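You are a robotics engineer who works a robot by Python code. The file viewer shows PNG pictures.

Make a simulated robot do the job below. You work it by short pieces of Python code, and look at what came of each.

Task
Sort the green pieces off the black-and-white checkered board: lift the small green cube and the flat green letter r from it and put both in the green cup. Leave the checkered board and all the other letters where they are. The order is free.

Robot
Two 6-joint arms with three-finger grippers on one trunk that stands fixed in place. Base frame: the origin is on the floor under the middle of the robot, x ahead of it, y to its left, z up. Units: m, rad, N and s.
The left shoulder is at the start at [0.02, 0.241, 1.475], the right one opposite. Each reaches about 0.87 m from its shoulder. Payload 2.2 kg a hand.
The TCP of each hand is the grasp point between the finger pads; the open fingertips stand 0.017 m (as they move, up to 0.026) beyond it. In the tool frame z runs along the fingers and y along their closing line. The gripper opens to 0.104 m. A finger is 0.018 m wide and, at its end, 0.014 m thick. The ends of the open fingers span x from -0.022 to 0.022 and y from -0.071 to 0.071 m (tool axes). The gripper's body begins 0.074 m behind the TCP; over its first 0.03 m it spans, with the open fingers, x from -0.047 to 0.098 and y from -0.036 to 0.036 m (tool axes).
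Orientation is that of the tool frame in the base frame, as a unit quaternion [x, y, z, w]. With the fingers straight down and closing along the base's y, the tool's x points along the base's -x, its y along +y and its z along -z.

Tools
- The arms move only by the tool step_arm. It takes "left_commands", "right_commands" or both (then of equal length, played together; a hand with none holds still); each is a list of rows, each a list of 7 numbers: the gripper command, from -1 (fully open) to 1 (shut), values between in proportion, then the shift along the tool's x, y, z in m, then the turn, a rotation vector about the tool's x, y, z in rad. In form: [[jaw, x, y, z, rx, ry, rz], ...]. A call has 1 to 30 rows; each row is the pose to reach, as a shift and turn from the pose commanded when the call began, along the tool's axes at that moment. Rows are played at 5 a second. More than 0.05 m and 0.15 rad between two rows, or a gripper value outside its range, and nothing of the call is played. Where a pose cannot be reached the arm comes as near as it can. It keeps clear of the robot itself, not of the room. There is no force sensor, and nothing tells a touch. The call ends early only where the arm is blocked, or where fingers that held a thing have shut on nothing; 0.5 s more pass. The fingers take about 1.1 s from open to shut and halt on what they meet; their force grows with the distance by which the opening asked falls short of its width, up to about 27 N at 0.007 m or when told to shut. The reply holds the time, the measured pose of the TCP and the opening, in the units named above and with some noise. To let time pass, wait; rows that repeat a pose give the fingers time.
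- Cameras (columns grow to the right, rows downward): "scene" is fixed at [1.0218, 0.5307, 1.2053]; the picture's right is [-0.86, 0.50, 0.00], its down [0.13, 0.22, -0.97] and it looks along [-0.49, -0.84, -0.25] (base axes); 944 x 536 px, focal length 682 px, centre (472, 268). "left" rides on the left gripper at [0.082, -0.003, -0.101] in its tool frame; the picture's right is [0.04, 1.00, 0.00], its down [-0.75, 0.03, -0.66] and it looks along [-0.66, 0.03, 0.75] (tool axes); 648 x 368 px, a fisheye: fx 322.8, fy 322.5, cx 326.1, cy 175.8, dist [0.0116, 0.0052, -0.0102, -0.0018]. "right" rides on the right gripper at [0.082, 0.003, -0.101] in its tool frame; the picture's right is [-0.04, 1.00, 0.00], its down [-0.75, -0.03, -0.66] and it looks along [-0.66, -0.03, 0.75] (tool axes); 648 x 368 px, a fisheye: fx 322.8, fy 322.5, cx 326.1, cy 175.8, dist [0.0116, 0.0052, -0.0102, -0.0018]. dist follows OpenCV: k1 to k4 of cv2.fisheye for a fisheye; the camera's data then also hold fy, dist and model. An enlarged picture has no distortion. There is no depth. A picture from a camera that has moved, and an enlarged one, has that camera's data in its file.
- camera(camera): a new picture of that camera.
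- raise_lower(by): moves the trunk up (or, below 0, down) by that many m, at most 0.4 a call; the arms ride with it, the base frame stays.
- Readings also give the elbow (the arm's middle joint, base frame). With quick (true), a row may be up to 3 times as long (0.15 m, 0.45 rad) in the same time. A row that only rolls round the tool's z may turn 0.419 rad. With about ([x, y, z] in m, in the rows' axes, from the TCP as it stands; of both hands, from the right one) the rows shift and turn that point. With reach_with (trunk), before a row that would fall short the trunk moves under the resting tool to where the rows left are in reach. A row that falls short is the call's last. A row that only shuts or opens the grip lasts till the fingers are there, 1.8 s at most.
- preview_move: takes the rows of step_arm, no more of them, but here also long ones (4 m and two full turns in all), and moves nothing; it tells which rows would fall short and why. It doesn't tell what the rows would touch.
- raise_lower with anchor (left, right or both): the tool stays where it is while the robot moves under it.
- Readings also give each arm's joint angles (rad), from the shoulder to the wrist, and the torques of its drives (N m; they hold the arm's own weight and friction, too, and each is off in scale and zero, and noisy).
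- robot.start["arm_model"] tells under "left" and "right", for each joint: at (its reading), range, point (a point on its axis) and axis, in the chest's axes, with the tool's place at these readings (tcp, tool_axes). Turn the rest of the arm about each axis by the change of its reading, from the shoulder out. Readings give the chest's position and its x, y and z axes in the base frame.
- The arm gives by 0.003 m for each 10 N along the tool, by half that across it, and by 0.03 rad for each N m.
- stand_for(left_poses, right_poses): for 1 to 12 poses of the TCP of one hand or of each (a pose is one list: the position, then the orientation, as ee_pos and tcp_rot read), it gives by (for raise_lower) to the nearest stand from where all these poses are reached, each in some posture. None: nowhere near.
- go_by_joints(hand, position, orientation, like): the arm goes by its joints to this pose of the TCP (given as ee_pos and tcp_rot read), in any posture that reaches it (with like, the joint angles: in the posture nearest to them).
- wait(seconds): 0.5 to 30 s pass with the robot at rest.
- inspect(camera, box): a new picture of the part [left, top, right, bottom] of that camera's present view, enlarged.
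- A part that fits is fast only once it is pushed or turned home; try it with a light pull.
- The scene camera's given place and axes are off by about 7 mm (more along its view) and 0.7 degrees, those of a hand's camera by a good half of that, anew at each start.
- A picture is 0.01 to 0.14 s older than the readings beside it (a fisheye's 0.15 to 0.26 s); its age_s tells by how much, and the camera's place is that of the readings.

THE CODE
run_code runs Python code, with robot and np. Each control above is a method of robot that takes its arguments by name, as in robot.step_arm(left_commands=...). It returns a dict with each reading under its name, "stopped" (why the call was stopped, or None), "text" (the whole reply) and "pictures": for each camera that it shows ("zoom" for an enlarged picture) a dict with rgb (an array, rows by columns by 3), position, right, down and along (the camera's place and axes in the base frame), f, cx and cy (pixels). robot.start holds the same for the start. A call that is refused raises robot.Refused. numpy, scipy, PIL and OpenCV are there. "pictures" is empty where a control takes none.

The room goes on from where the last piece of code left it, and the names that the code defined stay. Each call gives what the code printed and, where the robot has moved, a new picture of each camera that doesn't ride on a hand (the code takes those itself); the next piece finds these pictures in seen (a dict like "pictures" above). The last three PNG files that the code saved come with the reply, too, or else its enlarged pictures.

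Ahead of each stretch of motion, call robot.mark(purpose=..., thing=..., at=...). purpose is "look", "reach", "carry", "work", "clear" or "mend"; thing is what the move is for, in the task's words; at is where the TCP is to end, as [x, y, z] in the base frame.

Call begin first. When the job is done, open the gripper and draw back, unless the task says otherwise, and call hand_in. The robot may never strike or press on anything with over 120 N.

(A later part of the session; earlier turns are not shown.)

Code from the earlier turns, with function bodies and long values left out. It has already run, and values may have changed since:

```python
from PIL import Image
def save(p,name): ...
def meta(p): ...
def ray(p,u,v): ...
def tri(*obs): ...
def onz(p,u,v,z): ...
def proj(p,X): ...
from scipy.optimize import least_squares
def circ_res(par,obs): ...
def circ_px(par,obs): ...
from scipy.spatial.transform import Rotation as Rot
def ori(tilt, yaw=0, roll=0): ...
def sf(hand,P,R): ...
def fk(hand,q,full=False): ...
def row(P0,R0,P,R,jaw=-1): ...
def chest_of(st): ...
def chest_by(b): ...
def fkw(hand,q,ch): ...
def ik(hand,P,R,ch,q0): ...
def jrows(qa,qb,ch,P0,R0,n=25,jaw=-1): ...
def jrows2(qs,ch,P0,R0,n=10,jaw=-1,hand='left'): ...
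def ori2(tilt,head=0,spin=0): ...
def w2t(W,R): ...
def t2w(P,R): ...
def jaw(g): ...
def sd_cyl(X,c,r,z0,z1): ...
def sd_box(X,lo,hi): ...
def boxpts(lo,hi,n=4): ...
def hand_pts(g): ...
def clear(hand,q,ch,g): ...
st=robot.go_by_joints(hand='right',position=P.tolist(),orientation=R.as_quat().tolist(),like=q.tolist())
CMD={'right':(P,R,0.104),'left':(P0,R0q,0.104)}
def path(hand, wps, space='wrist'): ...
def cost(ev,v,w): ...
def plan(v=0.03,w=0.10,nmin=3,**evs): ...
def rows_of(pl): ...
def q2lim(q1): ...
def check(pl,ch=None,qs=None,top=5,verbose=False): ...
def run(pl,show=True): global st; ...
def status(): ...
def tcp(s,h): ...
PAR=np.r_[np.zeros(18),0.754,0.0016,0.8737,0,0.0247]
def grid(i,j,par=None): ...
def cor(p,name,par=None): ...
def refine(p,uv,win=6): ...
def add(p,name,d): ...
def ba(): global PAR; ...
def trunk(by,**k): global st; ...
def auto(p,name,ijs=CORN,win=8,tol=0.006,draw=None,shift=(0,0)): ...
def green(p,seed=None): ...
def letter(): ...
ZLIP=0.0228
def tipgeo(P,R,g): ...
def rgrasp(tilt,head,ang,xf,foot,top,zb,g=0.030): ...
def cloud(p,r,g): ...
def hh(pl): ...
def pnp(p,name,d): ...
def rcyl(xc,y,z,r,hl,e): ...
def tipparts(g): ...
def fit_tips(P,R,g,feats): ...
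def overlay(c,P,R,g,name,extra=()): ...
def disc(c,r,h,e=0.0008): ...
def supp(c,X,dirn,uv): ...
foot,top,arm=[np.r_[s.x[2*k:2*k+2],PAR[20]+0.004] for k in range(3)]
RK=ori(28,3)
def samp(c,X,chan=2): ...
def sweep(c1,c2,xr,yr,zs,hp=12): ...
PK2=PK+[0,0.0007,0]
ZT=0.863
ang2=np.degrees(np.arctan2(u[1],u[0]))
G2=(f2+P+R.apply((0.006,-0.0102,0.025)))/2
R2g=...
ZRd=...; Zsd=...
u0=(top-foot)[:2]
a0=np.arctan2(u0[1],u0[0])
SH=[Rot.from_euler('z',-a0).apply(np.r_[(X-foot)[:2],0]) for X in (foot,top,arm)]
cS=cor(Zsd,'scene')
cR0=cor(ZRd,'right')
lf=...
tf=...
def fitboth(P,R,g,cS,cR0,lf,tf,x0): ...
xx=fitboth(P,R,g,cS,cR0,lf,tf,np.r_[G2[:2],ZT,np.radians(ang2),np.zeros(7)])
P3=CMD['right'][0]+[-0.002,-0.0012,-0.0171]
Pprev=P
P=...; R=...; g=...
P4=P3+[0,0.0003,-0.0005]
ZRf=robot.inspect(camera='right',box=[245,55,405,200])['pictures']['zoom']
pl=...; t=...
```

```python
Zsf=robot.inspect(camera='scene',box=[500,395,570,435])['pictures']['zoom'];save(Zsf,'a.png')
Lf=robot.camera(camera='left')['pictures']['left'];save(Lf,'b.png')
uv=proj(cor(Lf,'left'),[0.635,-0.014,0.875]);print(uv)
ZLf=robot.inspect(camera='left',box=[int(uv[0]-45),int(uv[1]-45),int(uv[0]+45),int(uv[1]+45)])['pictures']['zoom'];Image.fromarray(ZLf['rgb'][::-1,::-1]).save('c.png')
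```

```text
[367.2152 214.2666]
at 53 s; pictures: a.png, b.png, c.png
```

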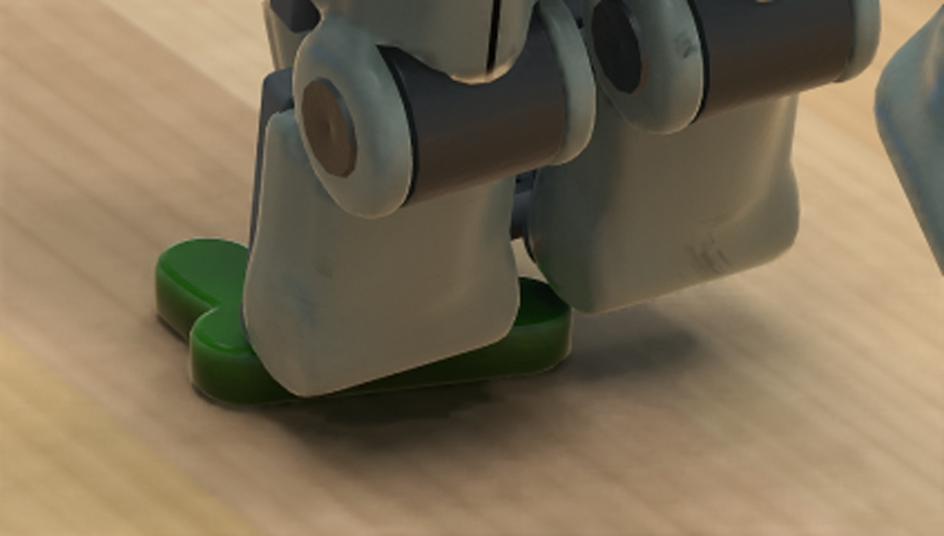

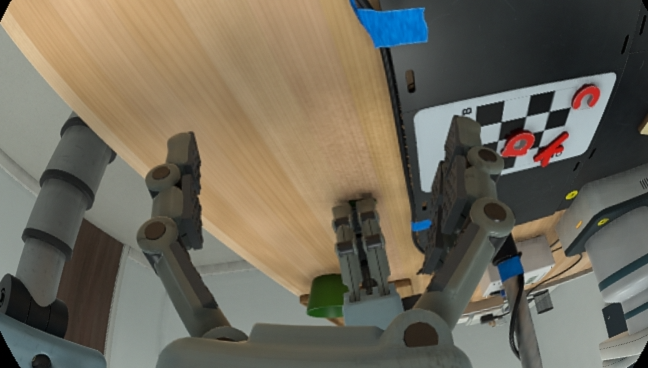

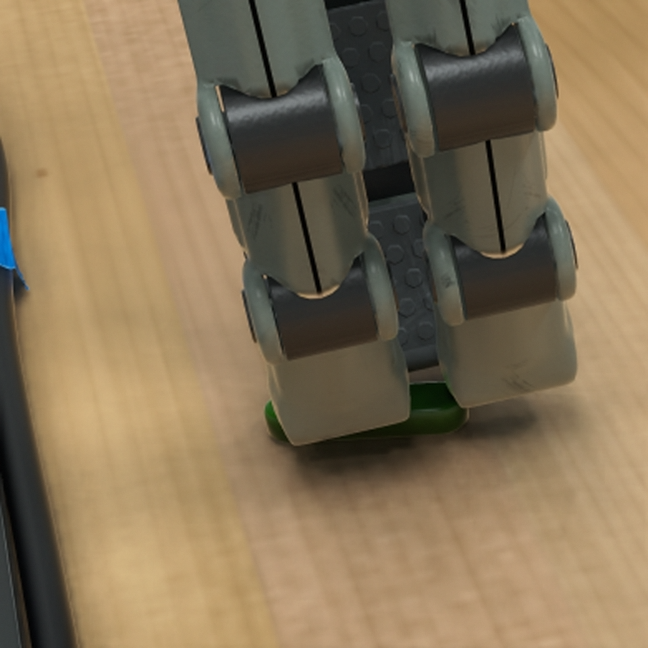

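```python
def fitletter(c,lf,z,x0):
    s=least_squares(lambda x:[supp(c,disc(np.r_[x[:2],0]+Rot.from_euler('z',x[2]).apply(SH[k]),0.0045,0.0049)+[0,0,z-PAR[20]],d,uv) for k,d,uv in lf],x0,x_scale=0.001);print(s.x,np.degrees(s.x[2]),np.round(s.fun,2));return s.x
old=fitletter(cS,[l[1:] for l in lf if l[0]=='s'],xx[2],[xx[0],xx[1],xx[3]])
new=fitletter(cor(Zsf,'scene'),[(0,(1,0),(573,320)),(0,(0.1,0.99),(525,376)),(1,(0,1),(245,405)),(1,(-1,0),(189,350)),(2,(-1,0),(155,280)),(2,(0,-1),(210,238))],xx[2],old)
d=new-old
R3g=ori2(5.6,128,ang2+np.degrees(d[2]));P5=P3+[d[0],d[1]-0.0018,0]
P,R=tcp(st,'right')
pl={'right':[(P4+[0,0,0.003],R2g,0.003),((P4+P5)/2+[0,0,0.003],R2g*Rot.from_rotvec((R2g.inv()*R3g).as_rotvec()/2),0.012),(P5+[0,0,0.0028],R3g,0.019)]}
t=robot.preview_move(**rows_of({'right':pl['right']+[(P5+[0,0,-0.004],R3g,0.019)]}))['text'];print(t,d)
check({'right':[(P5+[0,0,-0.004],R3g,0.019)]})
if t.startswith('every'):
    robot.mark(purpose='mend',thing='flat green letter r',at=(P5+[0,0,-0.003]).tolist())
    run(pl)
    ZRh=robot.inspect(camera='right',box=[245,55,405,200])['pictures']['zoom'];save(ZRh,'a.png')
    Zsh=robot.inspect(camera='scene',box=[500,395,570,435])['pictures']['zoom'];save(Zsh,'b.png')
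    ZLh=robot.inspect(camera='left',box=[322,169,412,259])['pictures']['zoom'];save(ZLh,'c.png')
```

```text
[ 0.6245 -0.0129 -0.0579] -3.3182892273038918 [-0.05  0.01  0.13 -0.03 -0.02  0.14]
[ 0.6255 -0.0069 -0.2865] -16.414245134062927 [-0.12  0.06  0.05 -0.1  -0.01  0.1 ]
every row is in reach [ 0.001   0.0059 -0.2286]
right 1 rows; ik err 0.0000; q4 min 0.24; q6 min -1.50; q2 margin 0.020 end [ 1.2505 -0.3301  0.      0.2422 -0.0223 -1.5045  0.6136]
    [('tips-table', -0.007), ('tips-board', 0.025), ('fing-board', 0.026), ('fing-table', 0.028), ('fing-letters', 0.07)]
left [0.6447 0.1809 0.9642] err [-0.0003  0.0009 -0.0008] [-0.0058  0.0008 -0.0094] gap 0.102 q [1.059, -0.024, 0.0, 0.909, 0.222, -1.925, -1.813] tq [23.86, 0.99, -1.24, 7.11, 0.24, 0.24, 0.06] elb [0.3411, 0.2355, 1.0899]
right [ 0.6263 -0.0095  0.8904] err [-0.0015  0.0016 -0.0005] [-0.0021  0.0075 -0.0018] gap 0.0197 q [1.237, -0.333, 0.0, 0.291, -0.028, -1.546, 0.618] tq [22.24, -3.64, -0.07, 7.24, 0.32, 0.07, -0.01] elb [0.3461, -0.1319, 1.1529]
t 54.3 shoulder [0.0313 0.0002 1.2424] stopped None
at 54 s; pictures: scene, a.png, b.png, c.png
```

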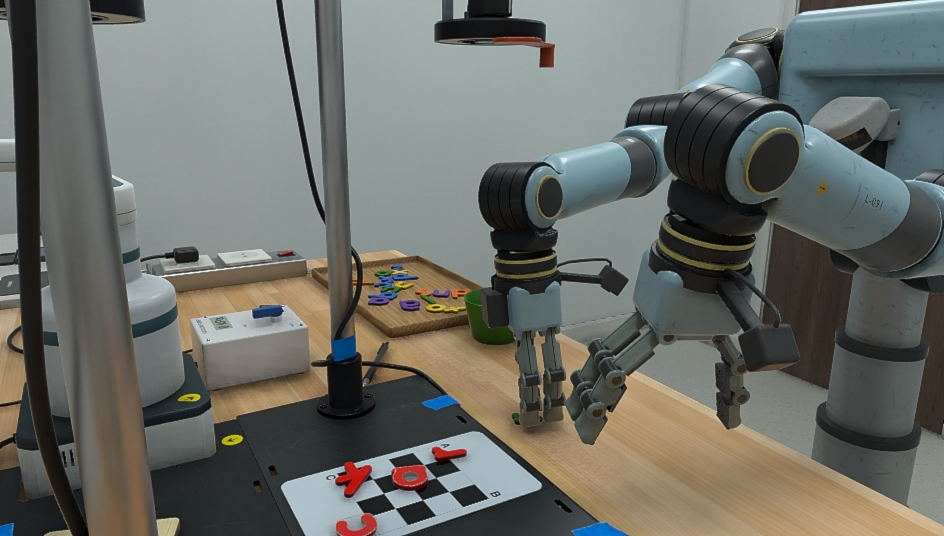

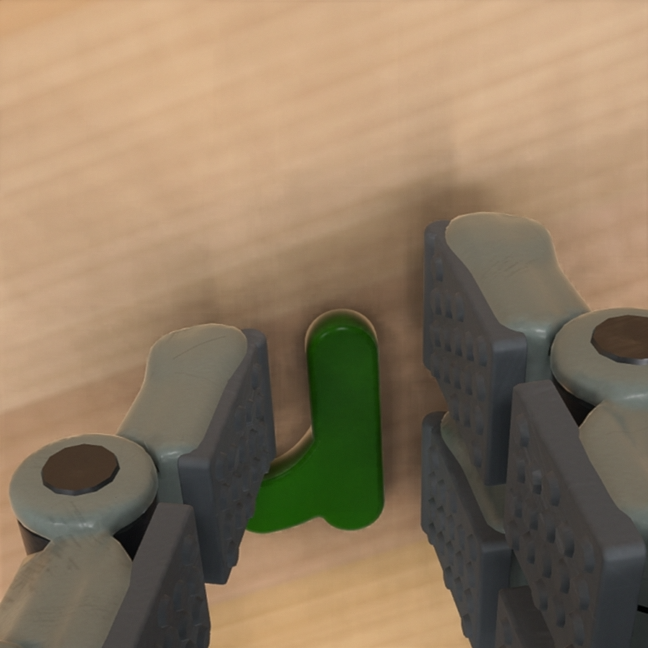

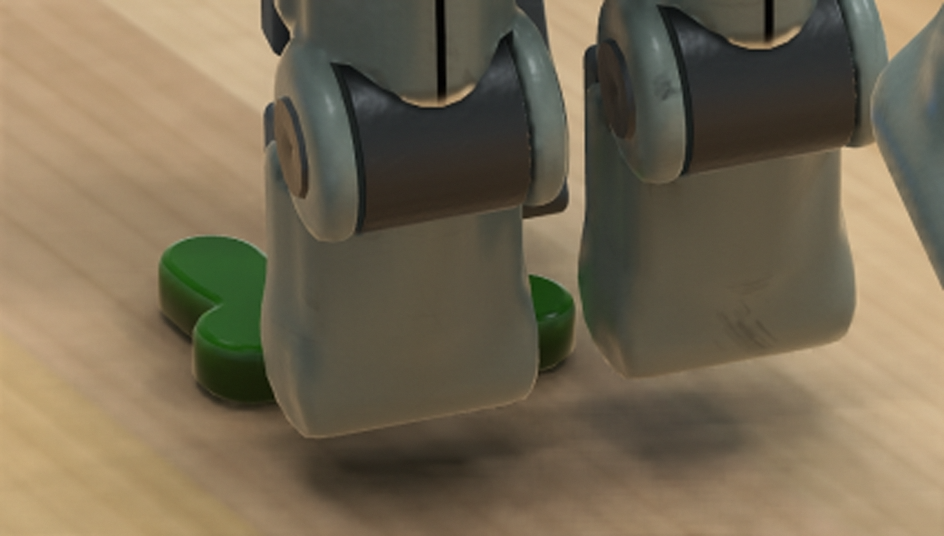

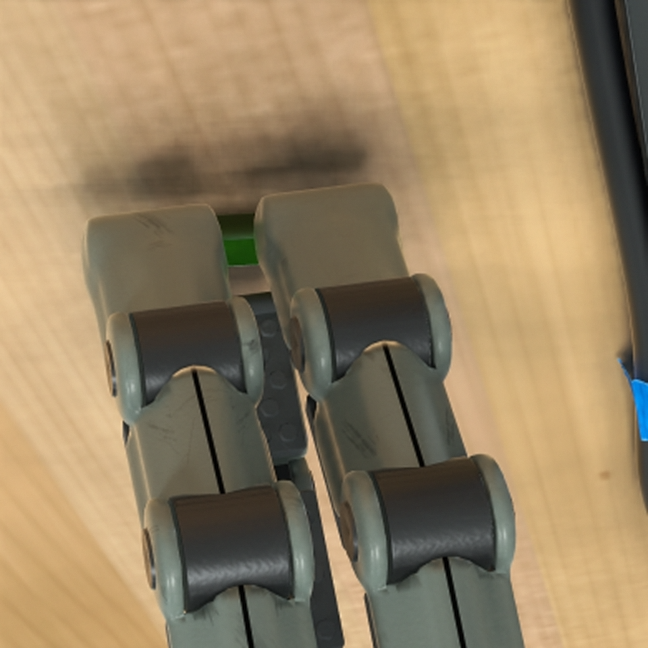

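```python
P6=CMD['right'][0]+[-0.0012,0,-0.005]
pl=plan(right=path('right',[(P6,R3g,0.015)],space='tcp'),v=0.003)
t=robot.preview_move(**rows_of(pl))['text'];print(t)
if t.startswith('every'):
    run(pl)
    ZRi=robot.inspect(camera='right',box=[245,55,405,200])['pictures']['zoom'];save(ZRi,'a.png')
    Zsi=robot.inspect(camera='scene',box=[500,400,570,440])['pictures']['zoom'];save(Zsi,'b.png')
    ZLi=robot.inspect(camera='left',box=[322,169,412,259])['pictures']['zoom'];save(ZLi,'c.png')
```

```text
every row is in reach
left [0.6448 0.1809 0.9644] err [-0.0002  0.0009 -0.0006] [-0.0041  0.002  -0.0095] gap 0.102 q [1.061, -0.024, 0.0, 0.909, 0.222, -1.927, -1.813] tq [23.41, 0.44, -1.41, 6.55, 0.35, 0.24, 0.02] elb [0.3411, 0.2355, 1.0899]
right [ 0.6275 -0.012   0.8866] err [ 0.0009 -0.0009  0.0007] [-0.0021  0.0075 -0.0018] gap 0.0143 q [1.239, -0.333, 0.0, 0.278, -0.028, -1.534, 0.618] tq [21.38, -3.98, -0.2, 7.01, 0.35, 0.04, -0.03] elb [0.3447, -0.13, 1.1494]
t 55.3 shoulder [ 0.0294 -0.0004  1.2411] stopped None
at 55 s; pictures: scene, a.png, b.png, c.png
```

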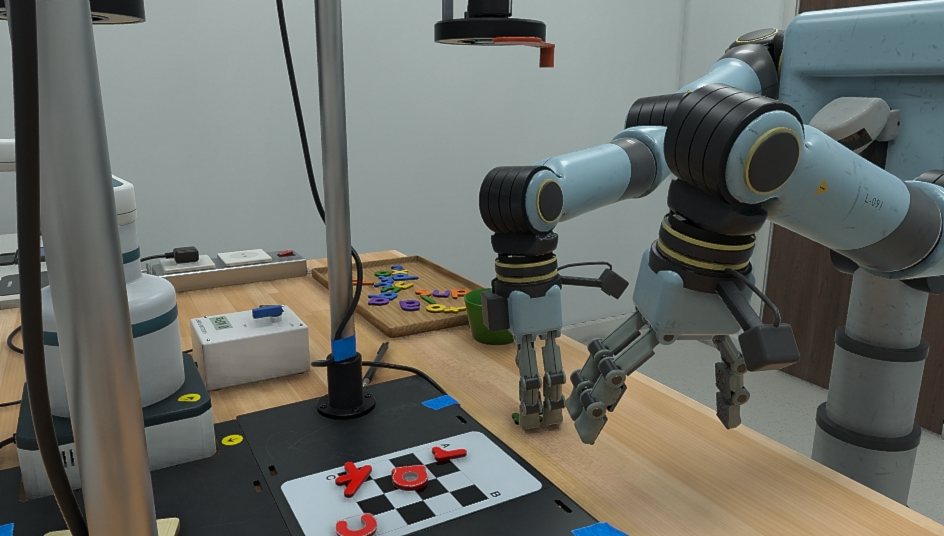

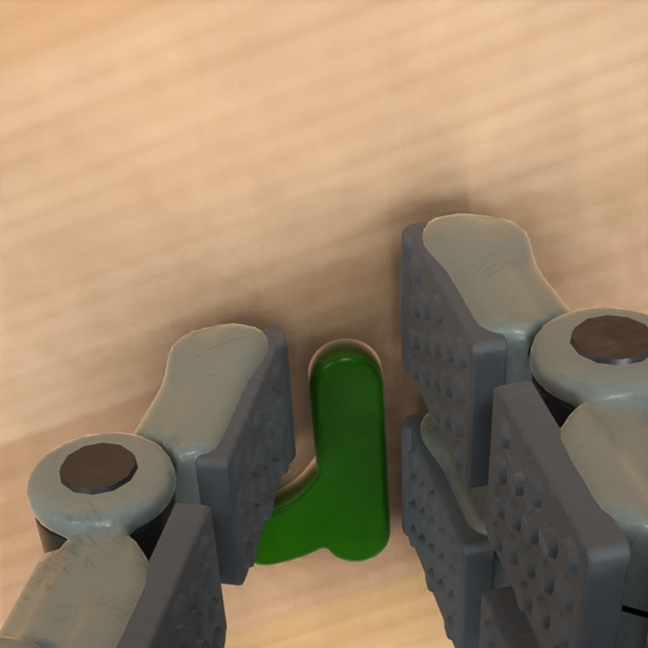

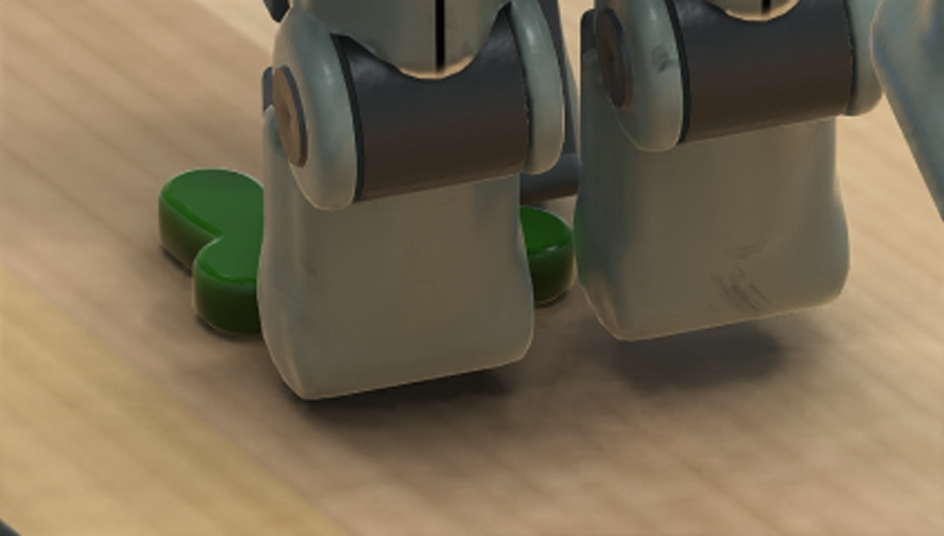

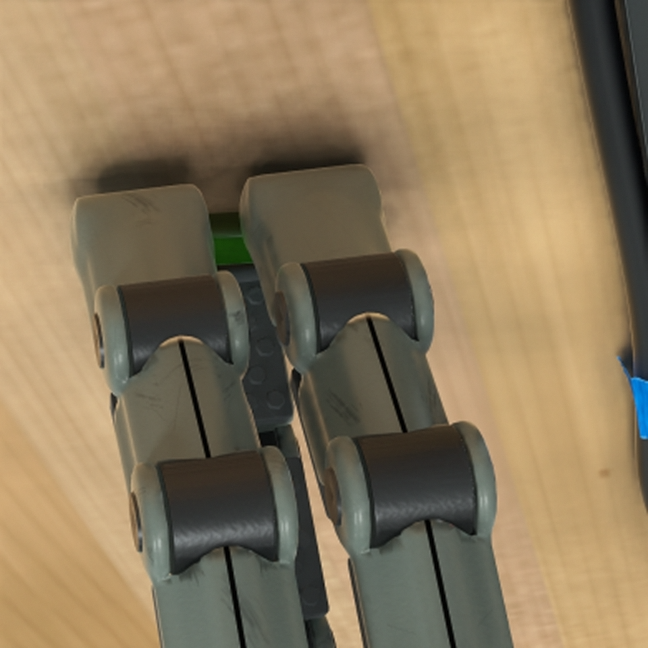

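```python
P7r=P6+[0,0,-0.0008]
run({'right':[(P7r,R3g,0.015),(P7r,R3g,0.005)]})
ZRj=robot.inspect(camera='right',box=[245,55,405,200])['pictures']['zoom'];save(ZRj,'a.png')
if st['right_finger_gap']>0.0065:
    robot.mark(purpose='carry',thing='flat green letter r',at=PK2.tolist())
    pl=plan(right=path('right',[(P7r+[0.003,-0.008,0.026],R3g,0.005)],space='tcp'),v=0.01)
    t=robot.preview_move(**rows_of(pl))['text'];print(t)
    if t.startswith('every'): run(pl)
    ZRg=robot.inspect(camera='right',box=[245,55,405,200])['pictures']['zoom'];save(ZRg,'b.png')
Zsg=robot.inspect(camera='scene',box=[480,372,590,434])['pictures']['zoom'];save(Zsg,'c.png')
```

```text
left [0.6446 0.1809 0.9643] err [-0.0004  0.0009 -0.0007] [-0.0058  0.0008 -0.0094] gap 0.102 q [1.061, -0.024, 0.0, 0.909, 0.222, -1.927, -1.813] tq [24.18, 0.95, -1.33, 6.88, 0.28, 0.19, 0.09] elb [0.3403, 0.2312, 1.0874]
right [ 0.6278 -0.012   0.8862] err [ 0.0012 -0.0009  0.0011] [ 0.0013  0.003  -0.0021] gap 0.0101 q [1.225, -0.333, 0.0, 0.305, -0.03, -1.545, 0.616] tq [20.55, -4.2, -0.11, 6.02, 0.39, 0.26, -0.04] elb [0.3428, -0.1294, 1.1475]
t 56.4 shoulder [ 0.0293 -0.0005  1.241 ] stopped None
every row is in reach
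left [0.6448 0.181  0.9644] err [-0.0002  0.001  -0.0006] [-0.0058  0.0008 -0.0094] gap 0.102 q [1.061, -0.024, 0.0, 0.909, 0.222, -1.927, -1.813] tq [23.42, 0.39, -1.32, 7.49, 0.32, 0.2, 0.0] elb [0.3407, 0.2324, 1.0903]
right [ 0.6286 -0.0183  0.9112] err [-0.001   0.0008  0.0001] [ 0.0013  0.003  -0.0021] gap 0.0103 q [1.182, -0.328, 0.0, 0.468, -0.042, -1.665, 0.602] tq [22.52, -3.29, -0.11, 6.79, 0.23, 0.03, -0.07] elb [0.3388, -0.1323, 1.1345]
t 57.6 shoulder [ 0.0294 -0.0002  1.241 ] stopped None
at 58 s; pictures: scene, a.png, b.png, c.png
```

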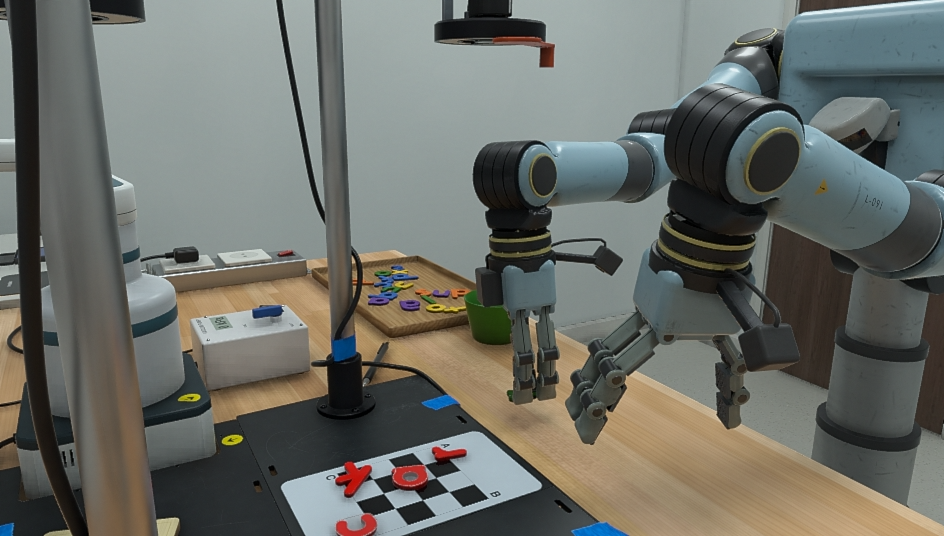

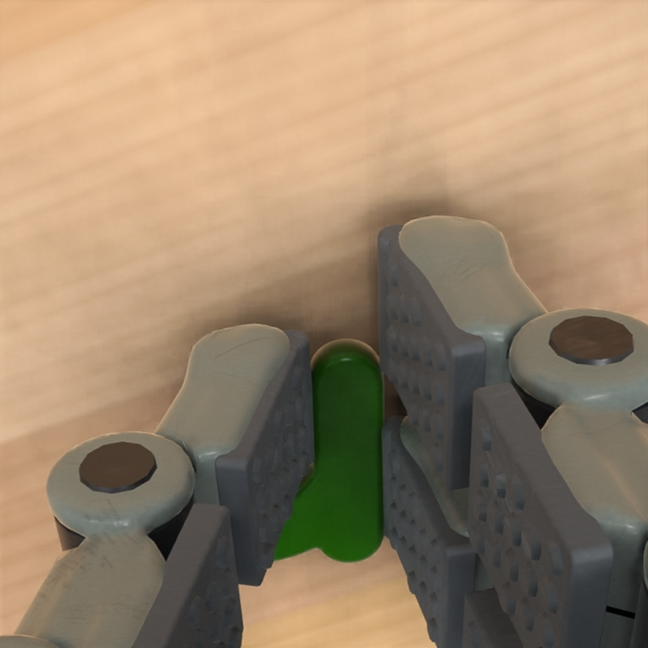

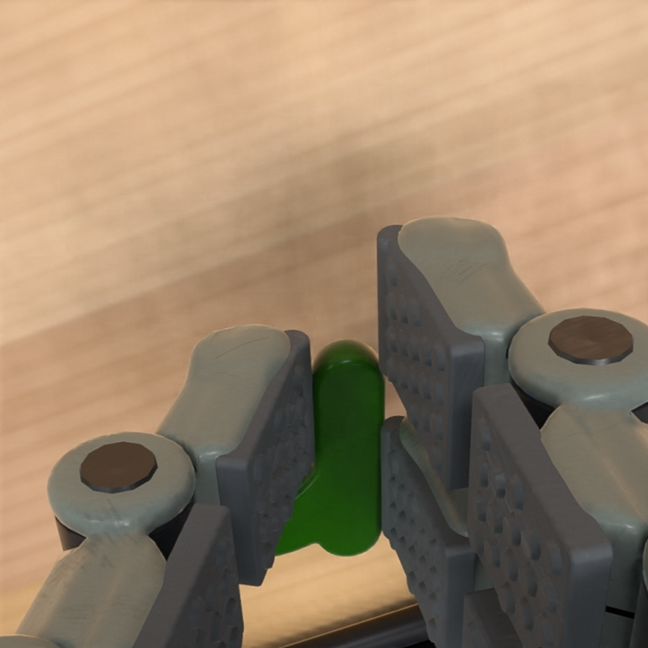

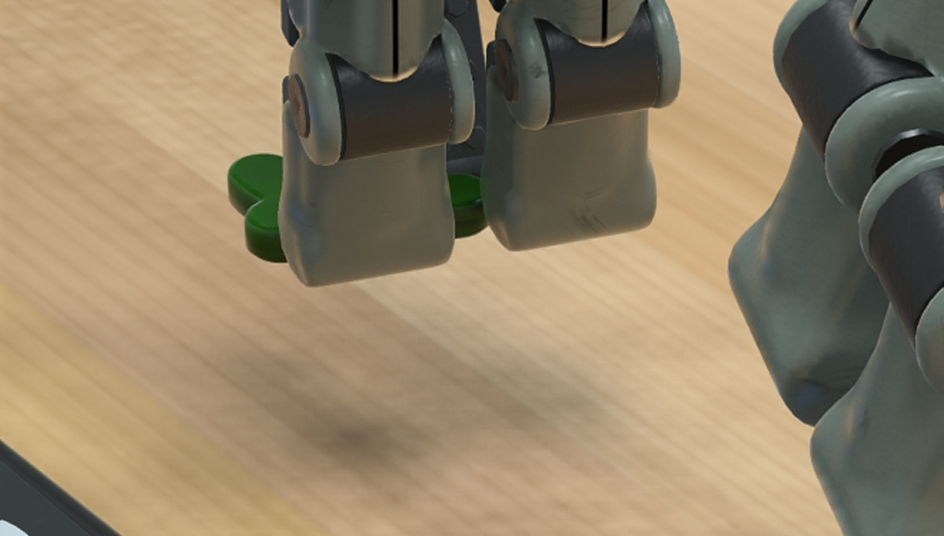

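```python
PK3=np.array([0.521,-0.256,0.9315])
pl=plan(right=path('right',[(np.array([0.626,-0.075,0.955]),ori2(9,55,-11),0.005),(np.array([0.59,-0.175,0.974]),ori2(21,10,-2),0.005),(PK3+[0.002,0.002,0.037],RK,0.005),(PK3,RK,0.005)],space='tcp'),v=0.024,w=0.08)
qs=check(pl,top=6);t=robot.preview_move(**rows_of(pl))['text'];print(t)
print([(p-PK3).round(3) for p,_,_ in pl['right'][-8:]])
if t.startswith('every'):
    robot.mark(purpose='carry',thing='flat green letter r',at=PK3.tolist())
    run(pl)
    ZRk=robot.inspect(camera='right',box=[215,20,455,230])['pictures']['zoom'];save(ZRk,'a.png')
    Zsk=robot.inspect(camera='scene',box=[420,255,590,352])['pictures']['zoom'];save(Zsk,'b.png')
```

```text
right 18 rows; ik err 0.0000; q4 min 0.49; q6 min -1.94; q2 margin 0.016 end [ 0.3663  0.0828  0.      1.9888  0.1101 -1.8243 -0.0049]
    [('tips-cup', -0.024), ('fing-cup', 0.007), ('tips-table', 0.023), ('tips-board', 0.028), ('fing-board', 0.052), ('fing-table', 0.057)]
every row is in reach
[array([0.054, 0.059, 0.042]), array([0.039, 0.041, 0.042]), array([0.023, 0.024, 0.041]), array([0.007, 0.007, 0.039]), array([0.001, 0.001, 0.025]), array([0.   , 0.   , 0.011]), array([0.   , 0.   , 0.003]), array([0., 0., 0.])]
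time_s: 58.3
left_ee_pos: [0.6448, 0.1809, 0.9643]
left_tcp_rot: [0.812, 0.573, -0.068, 0.087]
left_finger_gap: 0.102
left_joint angles: [1.061, -0.024, 0.0, 0.909, 0.222, -1.927, -1.813]
left_joint torques: [23.73, 0.54, -1.55, 6.56, 0.29, 0.26, -0.01]
left_elbow: [0.3407, 0.2324, 1.0903]
right_ee_pos: [0.6285, -0.0232, 0.9154]
right_tcp_rot: [0.146, 0.988, 0.038, -0.036]
right_finger_gap: 0.0062
right_joint angles: [1.159, -0.323, 0.0, 0.525, -0.04, -1.696, 0.585]
right_joint torques: [22.49, -3.6, -0.22, 7.31, 0.2, -0.1, -0.03]
right_elbow: [0.3351, -0.133, 1.1298]
right joints allow a turn about the tool's z of: [2.269, -3.491]
trunk travel left (down, up): [-0.435, 0.307]
chest position: [0.0102, -0.0003, 1.2418]
chest axes: [[0.9992, 0.0, -0.0408], [0.0, 1.0, -0.0001], [0.0408, 0.0001, 0.9992]]
stopped in row 2 (right hand): the held thing left the tool; the commanded pose is now the measured one
left [0.6448 0.1809 0.9643] err [-0.0002  0.0009 -0.0007] [-0.0058  0.0008 -0.0094] gap 0.102 q [1.061, -0.024, 0.0, 0.909, 0.222, -1.927, -1.813] tq [23.73, 0.54, -1.55, 6.56, 0.29, 0.26, -0.01] elb [0.3407, 0.2324, 1.0903]
right [ 0.6285 -0.0232  0.9154] err [ 0.1075  0.2328 -0.0161] [ 0.1324  0.5616 -0.3203] gap 0.0062 q [1.159, -0.323, 0.0, 0.525, -0.04, -1.696, 0.585] tq [22.49, -3.6, -0.22, 7.31, 0.2, -0.1, -0.03] elb [0.3351, -0.133, 1.1298]
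t 58.3 shoulder [ 0.0295 -0.0003  1.241 ] stopped stopped in row 2 (right hand): the held thing left the tool; the commanded pose is now the measured one
at 58 s; pictures: scene, a.png, b.png
```

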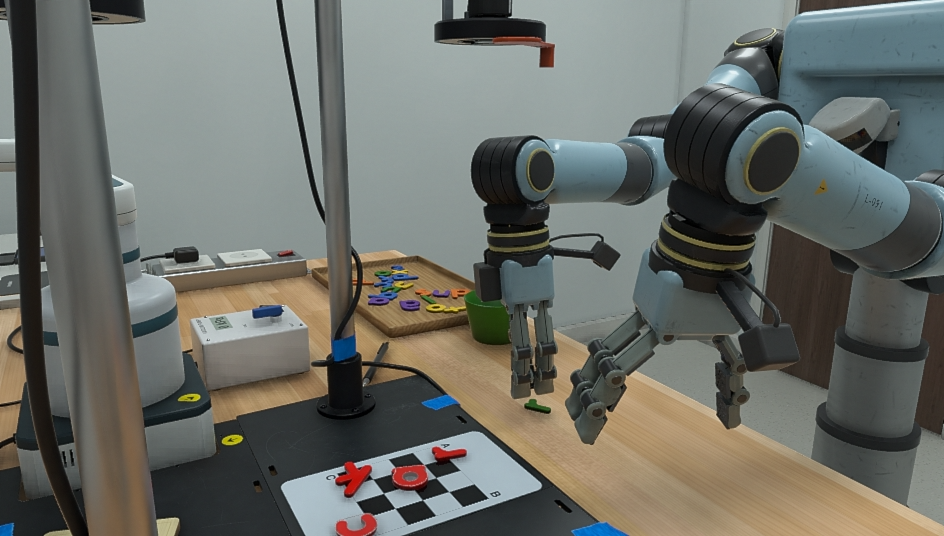

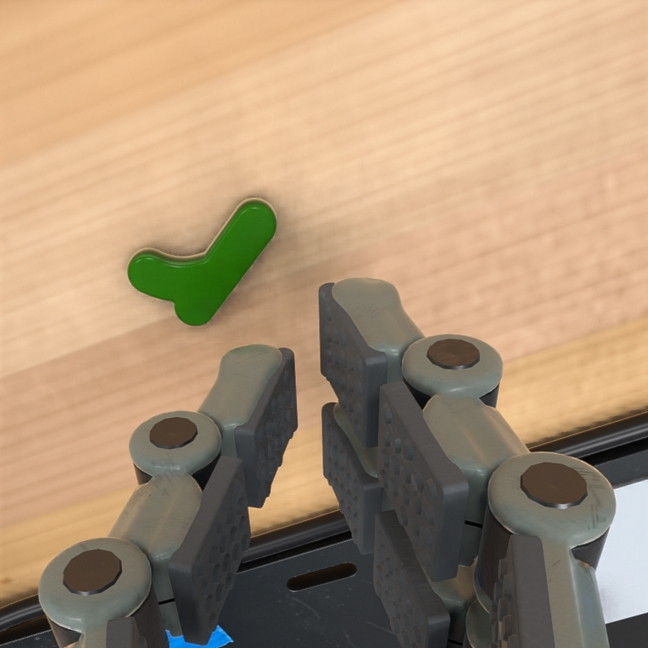

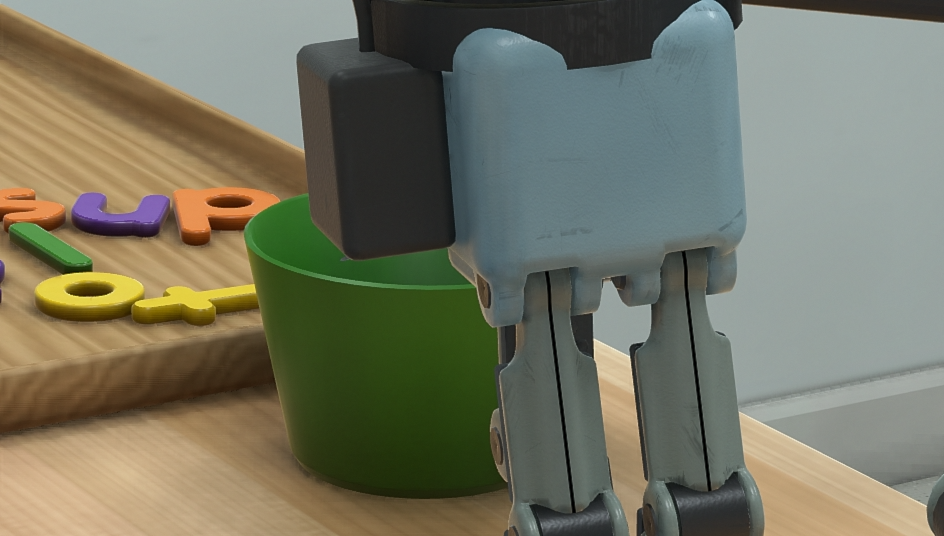

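```python
CMD['right']=tcp(st,'right')+(0.006,)
Zsl=robot.inspect(camera='scene',box=[503,386,573,426])['pictures']['zoom'];save(Zsl,'a.png')
c=cor(ZRk,'right');L=[onz(c,*uv,0.8665) for uv in [(255,222),(194,307),(150,274)]];print(L,np.degrees(np.arctan2(*(L[1]-L[0])[1::-1])))
for b in [-0.234,-0.18,-0.16,-0.14]:
    c=chest_by(b);o=[]
    for q4 in [0.3,0.45,0.6,0.75,0.9]:
        f=lambda q1:fkw('right',[q1,q2lim(q1),0,q4,0,-1.5,0],c)[2][5]
        q1=least_squares(lambda x:f(x[0])[2]-1.097,[1.2]).x[0];o.append(f(q1)[:2])
    print(b,o)
```

```text
[array([ 0.6017, -0.0207,  0.8665]), array([ 0.614 , -0.0395,  0.8665]), array([ 0.604 , -0.0449,  0.8665])] -56.66910211508767
-0.234 [array([ 0.6368, -0.0181]), array([ 0.6353, -0.0281]), array([ 0.6306, -0.041 ]), array([ 0.6225, -0.0562]), array([ 0.6111, -0.0742])]
-0.18 [array([ 0.6192, -0.0263]), array([ 0.6179, -0.0374]), array([ 0.6133, -0.0516]), array([ 0.6052, -0.0684]), array([ 0.5934, -0.0869])]
-0.16 [array([ 0.6122, -0.0296]), array([ 0.6109, -0.0409]), array([ 0.6064, -0.0559]), array([ 0.5983, -0.0731]), array([ 0.5862, -0.0919])]
-0.14 [array([ 0.6046, -0.0331]), array([ 0.6035, -0.0453]), array([ 0.5989, -0.0604]), array([ 0.5905, -0.0778]), array([ 0.5783, -0.0971])]
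at 58 s; pictures: a.png
```

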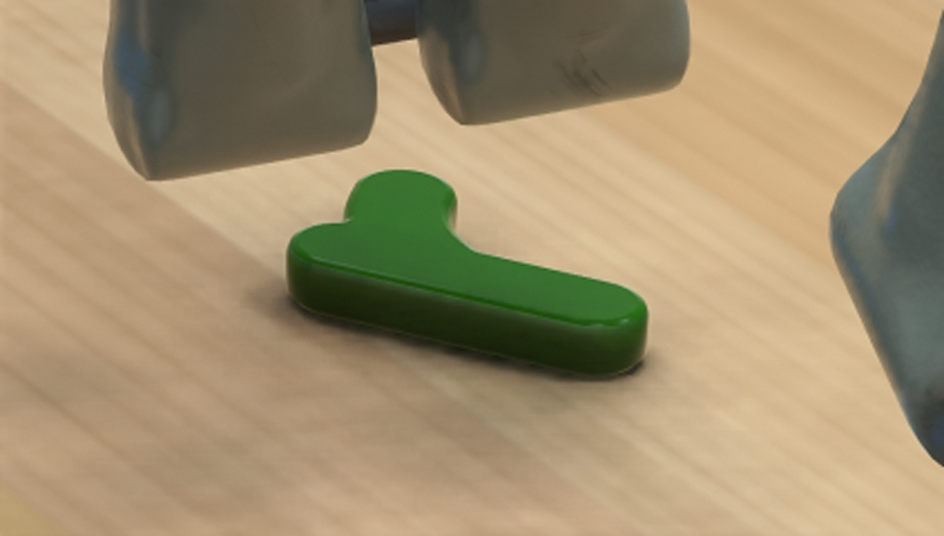

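```python
new=fitletter(cor(Zsl,'scene'),[(0,(1,0),(648,325)),(0,(0,1),(595,378)),(1,(-0.25,0.97),(325,316)),(1,(-1,0),(286,260)),(2,(-1,0),(345,210)),(2,(1,0),(457,205)),(2,(0,-1),(400,169))],xx[2],[0.602,-0.021,-1.0])
LP=[np.r_[new[:2],0]+Rot.from_euler('z',new[2]).apply(s) for s in SH];print(LP,SH)
v=LP[2]-LP[1];spin=np.degrees(np.arctan2(v[1],v[0]))+180;print(spin)
R4=ori2(0,0,spin);P4g=LP[1]-R4.apply([-0.007,-0.0109,0]);P4g[2]=0.8865
print(P4g,[R4.inv().apply(X-P4g)[:2] for X in LP])
Ra=ori2(11,88,spin)
pl=plan(right=path('right',[(w2t((0.602,-0.09,1.12),Ra),Ra,0.042)]),w=0.11)
qs=check(pl);t=robot.preview_move(**rows_of(pl))['text'];print(t,pl['right'][-1][0])
for b in [-0.13,-0.135,-0.14,-0.145]:
    check({'right':[pl['right'][-1],(P4g,R4,0.04)],'left':[CMD['left']]},chest_by(b),{'right':qs['right'],'left':st['left_joint angles']},top=1)
```

```text
[ 0.6052 -0.0193 -0.9998] -57.2823124346582 [-0.05 -0.08  0.04 -0.04 -0.13 -0.11 -0.05]
[array([ 0.6052, -0.0193,  0.    ]), array([ 0.6171, -0.0378,  0.    ]), array([ 0.6071, -0.0436,  0.    ])] [array([0., 0., 0.]), array([ 0.0221, -0.    ,  0.    ]), array([ 0.0215, -0.0115,  0.    ])]
30.056452592031462
[ 0.6056 -0.0319  0.8865] [array([-0.006 ,  0.0111]), array([-0.007 , -0.0109]), array([ 0.0045, -0.0109])]
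right 10 rows; ik err 0.0000; q4 min 0.54; q6 min -1.85; q2 margin 0.007 end [ 0.891  -0.2882  0.      1.0306 -0.0023 -1.854  -0.3105]
    [('tips-table', 0.016), ('tips-board', 0.031), ('fing-table', 0.05), ('fing-board', 0.053), ('wrist-ring', 0.073)]
every row is in reach [ 0.6034 -0.0496  0.9118]
right 2 rows; ik err 0.0027; q4 min 0.19; q6 min -1.54; q2 margin 0.009 end [ 1.0809 -0.3203  0.      0.19   -0.1566 -1.2789 -0.1968]
    [('tips-table', -0.001)]
left 1 rows; ik err 0.0000; q4 min 0.61; q6 min -1.62; q2 margin 0.293 end [ 1.0134 -0.0259  0.      0.6133  0.2017 -1.6215 -1.8714]
    [('tips-board', 0.063)]
right 2 rows; ik err 0.0012; q4 min 0.19; q6 min -1.55; q2 margin 0.009 end [ 1.0897 -0.3215  0.      0.19   -0.1546 -1.2916 -0.1964]
    [('tips-table', -0.001)]
left 1 rows; ik err 0.0000; q4 min 0.64; q6 min -1.64; q2 margin 0.293 end [ 1.0112 -0.026   0.      0.6353  0.2018 -1.6399 -1.8676]
    [('tips-board', 0.063)]
right 2 rows; ik err 0.0000; q4 min 0.25; q6 min -1.57; q2 margin 0.003 end [ 1.0661 -0.3236  0.      0.2537 -0.1612 -1.3356 -0.2025]
    [('tips-table', -0.001)]
left 1 rows; ik err 0.0000; q4 min 0.66; q6 min -1.66; q2 margin 0.292 end [ 1.0098 -0.0262  0.      0.6557  0.202  -1.6575 -1.8639]
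    [('tips-board', 0.063)]
right 2 rows; ik err 0.0000; q4 min 0.36; q6 min -1.59; q2 margin -0.007 end [ 1.0229 -0.3271  0.      0.355  -0.1735 -1.3941 -0.2136]
    [('tips-table', -0.001)]
left 1 rows; ik err 0.0000; q4 min 0.67; q6 min -1.67; q2 margin 0.292 end [ 1.0091 -0.0263  0.      0.6749  0.2022 -1.6746 -1.8603]
    [('tips-board', 0.063)]
at 58 s; pictures: scene
```

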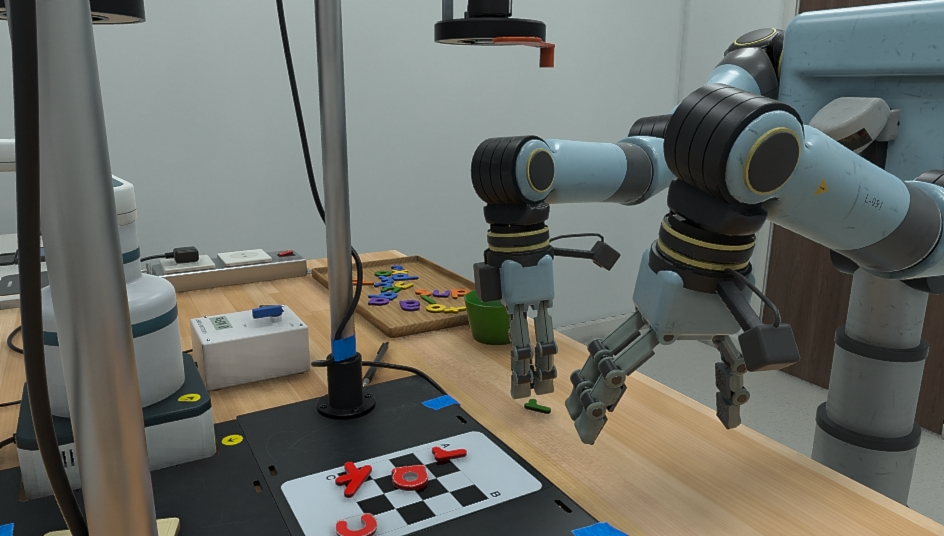

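```python
robot.mark(purpose='mend',thing='flat green letter r',at=P4g.tolist())
run(pl)
if not st['stopped']:
    trunk(0.09,anchor='both')
    Rb_=ori2(1.0,90,spin)
    pl=plan(right=path('right',[(P4g+[0.003,-0.001,0.013],Rb_,0.042)]),v=0.012,w=0.05)
    qs=check(pl,top=1);t=robot.preview_move(**rows_of(pl))['text'];print(t)
    check({'right':[(P4g,ori2(0.7,70,spin),0.04)]},qs=qs,top=1)
    if t.startswith('every') and not st['stopped']:
        run(pl)
        ZRm=robot.inspect(camera='right',box=[245,55,425,215])['pictures']['zoom'];save(ZRm,'a.png')
        Zsm=robot.inspect(camera='scene',box=[485,366,595,428])['pictures']['zoom'];save(Zsm,'b.png')
        ZLm=robot.inspect(camera='left',box=[290,180,380,270])['pictures']['zoom'];save(ZLm,'c.png')
```

```text
left [0.6449 0.1811 0.9643] err [-0.0001  0.0011 -0.0007] [-0.0041  0.002  -0.0095] gap 0.102 q [1.061, -0.023, 0.0, 0.909, 0.222, -1.927, -1.813] tq [23.55, -0.04, -1.29, 7.11, 0.39, 0.26, 0.06] elb [0.3407, 0.2324, 1.0903]
right [ 0.6046 -0.0476  0.9125] err [0.0012 0.002  0.0007] [-0.0018  0.0015  0.0021] gap 0.0405 q [0.888, -0.291, 0.0, 1.033, -0.007, -1.855, -0.312] tq [20.43, -4.38, -0.18, 7.0, 0.39, 0.03, 0.04] elb [0.2965, -0.1403, 1.0463]
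t 60.7 shoulder [ 0.0296 -0.0003  1.2411] stopped None
 [-0.525, 0.217] [[0.9999, 0.0, -0.015], [0.0, 1.0, 0.0], [0.015, 0.0, 0.9999]]
left [0.6446 0.1808 0.9643] err [-0.0004  0.0008 -0.0007] [-0.0058  0.0008 -0.0094] gap 0.102 q [1.007, -0.023, 0.0, 0.679, 0.209, -1.674, -1.871] tq [24.01, -0.04, -1.52, 7.14, 0.28, 0.3, 0.18] elb [0.3275, 0.2333, 1.1698]
right [ 0.6048 -0.0479  0.9098] err [ 0.0014  0.0017 -0.002 ] [-0.0017  0.0017  0.0001] gap 0.0405 q [0.853, -0.26, 0.0, 0.768, 0.012, -1.581, -0.332] tq [20.3, -4.93, -0.08, 7.46, 0.36, 0.0, -0.01] elb [0.2911, -0.1551, 1.1325]
t 62.8 shoulder [ 0.0236 -0.0002  1.3326] stopped None
right 5 rows; ik err 0.0000; q4 min 0.42; q6 min -1.57; q2 margin -0.005 end [ 1.0094 -0.3231  0.      0.4242 -0.158  -1.4398 -0.2308]
    [('tips-table', 0.011)]
right hand would fall short: row 4, 5 (row 4: the arm would meet the robot's body; short by 0.003 m and 0.035 rad; no clear posture reaches the last pose from here; with reach_with the robot looks for a place from which the rows are in reach)
right 1 rows; ik err 0.0000; q4 min 0.37; q6 min -1.39; q2 margin -0.006 end [ 1.0127 -0.3243  0.      0.3747 -0.166  -1.3921 -0.2206]
    [('tips-table', -0.002)]
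at 63 s; pictures: scene
```

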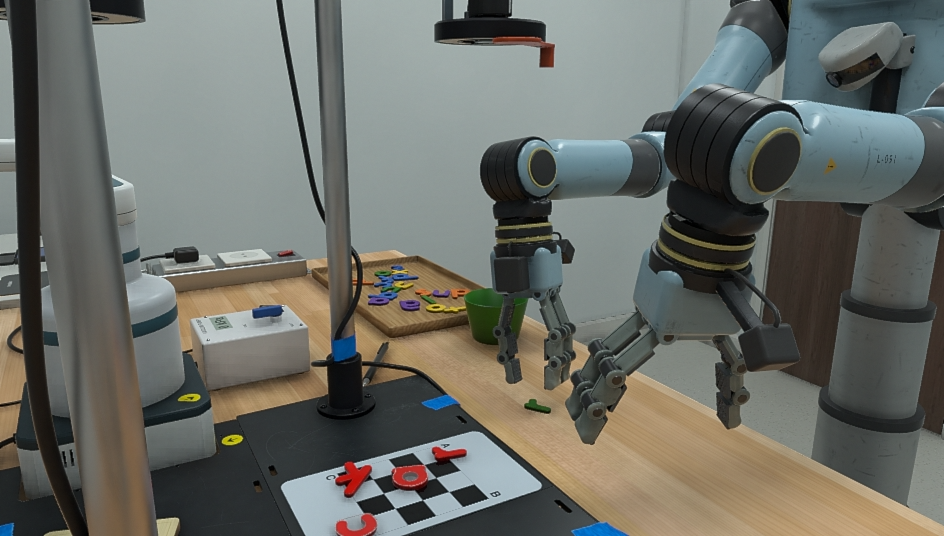

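```python
CMD['right']=(np.array([0.6046,-0.0476,0.912]),CMD['right'][1],0.042)
for lean in [(0.7,110),(1.0,110),(1.3,110),(1.0,90)]:
    Rg4=ori2(*lean,spin);Rb_=ori2(2.0,125,spin)
    pl=plan(right=path('right',[(P4g+[0.001,-0.001,0.013],Rb_,0.042)]),v=0.012,w=0.05)
    print(lean,robot.preview_move(**rows_of({'right':pl['right']+[(P4g,Rg4,0.04)]}))['text']);check({'right':[(P4g,Rg4,0.04)]},top=1)
qs=check(pl,top=1);t=robot.preview_move(**rows_of(pl))['text'];print(t)
if t.startswith('every'):
    run(pl)
    ZRm=robot.inspect(camera='right',box=[245,55,425,215])['pictures']['zoom'];save(ZRm,'a.png')
    Zsm=robot.inspect(camera='scene',box=[485,366,595,428])['pictures']['zoom'];save(Zsm,'b.png')
    ZLm=robot.inspect(camera='left',box=[290,180,380,270])['pictures']['zoom'];save(ZLm,'c.png')
```

```text
(0.7, 110) right hand would fall short: row 6 (row 6: the arm would meet the robot's body; short by 0.005 m and 0.017 rad; no clear posture reaches the last pose from here; with reach_with the robot looks for a place from which the rows are in reach)
right 1 rows; ik err 0.0000; q4 min 0.32; q6 min -1.37; q2 margin 0.002 end [ 1.0435 -0.322   0.      0.3161 -0.1545 -1.3712 -0.2152]
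    [('tips-table', -0.002)]
(1.0, 110) every row is in reach
right 1 rows; ik err 0.0000; q4 min 0.32; q6 min -1.37; q2 margin 0.003 end [ 1.0441 -0.3202  0.      0.3154 -0.1481 -1.3711 -0.2178]
    [('tips-table', -0.002)]
(1.3, 110) every row is in reach
right 1 rows; ik err 0.0000; q4 min 0.31; q6 min -1.37; q2 margin 0.005 end [ 1.0448 -0.3185  0.      0.3145 -0.1417 -1.3709 -0.2204]
    [('tips-table', -0.002)]
(1.0, 90) right hand would fall short: row 6 (row 6: the arm would meet the robot's body; short by 0.008 m and 0.017 rad; no clear posture reaches the last pose from here; with reach_with the robot looks for a place from which the rows are in reach)
right 1 rows; ik err 0.0000; q4 min 0.36; q6 min -1.39; q2 margin -0.002 end [ 1.0198 -0.3217  0.      0.3619 -0.1557 -1.3881 -0.2225]
    [('tips-table', -0.002)]
right 5 rows; ik err 0.0000; q4 min 0.39; q6 min -1.56; q2 margin 0.004 end [ 1.0288 -0.3174  0.      0.3886 -0.1335 -1.4384 -0.233 ]
    [('tips-table', 0.01)]
every row is in reach
left [0.6449 0.1809 0.9644] err [-0.0001  0.0009 -0.0006] [-0.0041  0.002  -0.0095] gap 0.102 q [1.009, -0.023, 0.0, 0.675, 0.209, -1.672, -1.871] tq [25.07, 0.56, -1.88, 6.5, 0.35, 0.2, 0.07] elb [0.3275, 0.2333, 1.1698]
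right [ 0.6064 -0.0346  0.899 ] err [-0.0002 -0.0017 -0.0005] [-0.0027 -0.0006 -0.0007] gap 0.0405 q [1.007, -0.318, 0.0, 0.431, -0.141, -1.461, -0.237] tq [20.86, -4.54, -0.3, 7.05, 0.07, -0.1, -0.03] elb [0.3108, -0.1333, 1.1787]
t 64.2 shoulder [ 0.0235 -0.0002  1.3327] stopped None
at 64 s; pictures: scene, a.png, b.png, c.png
```

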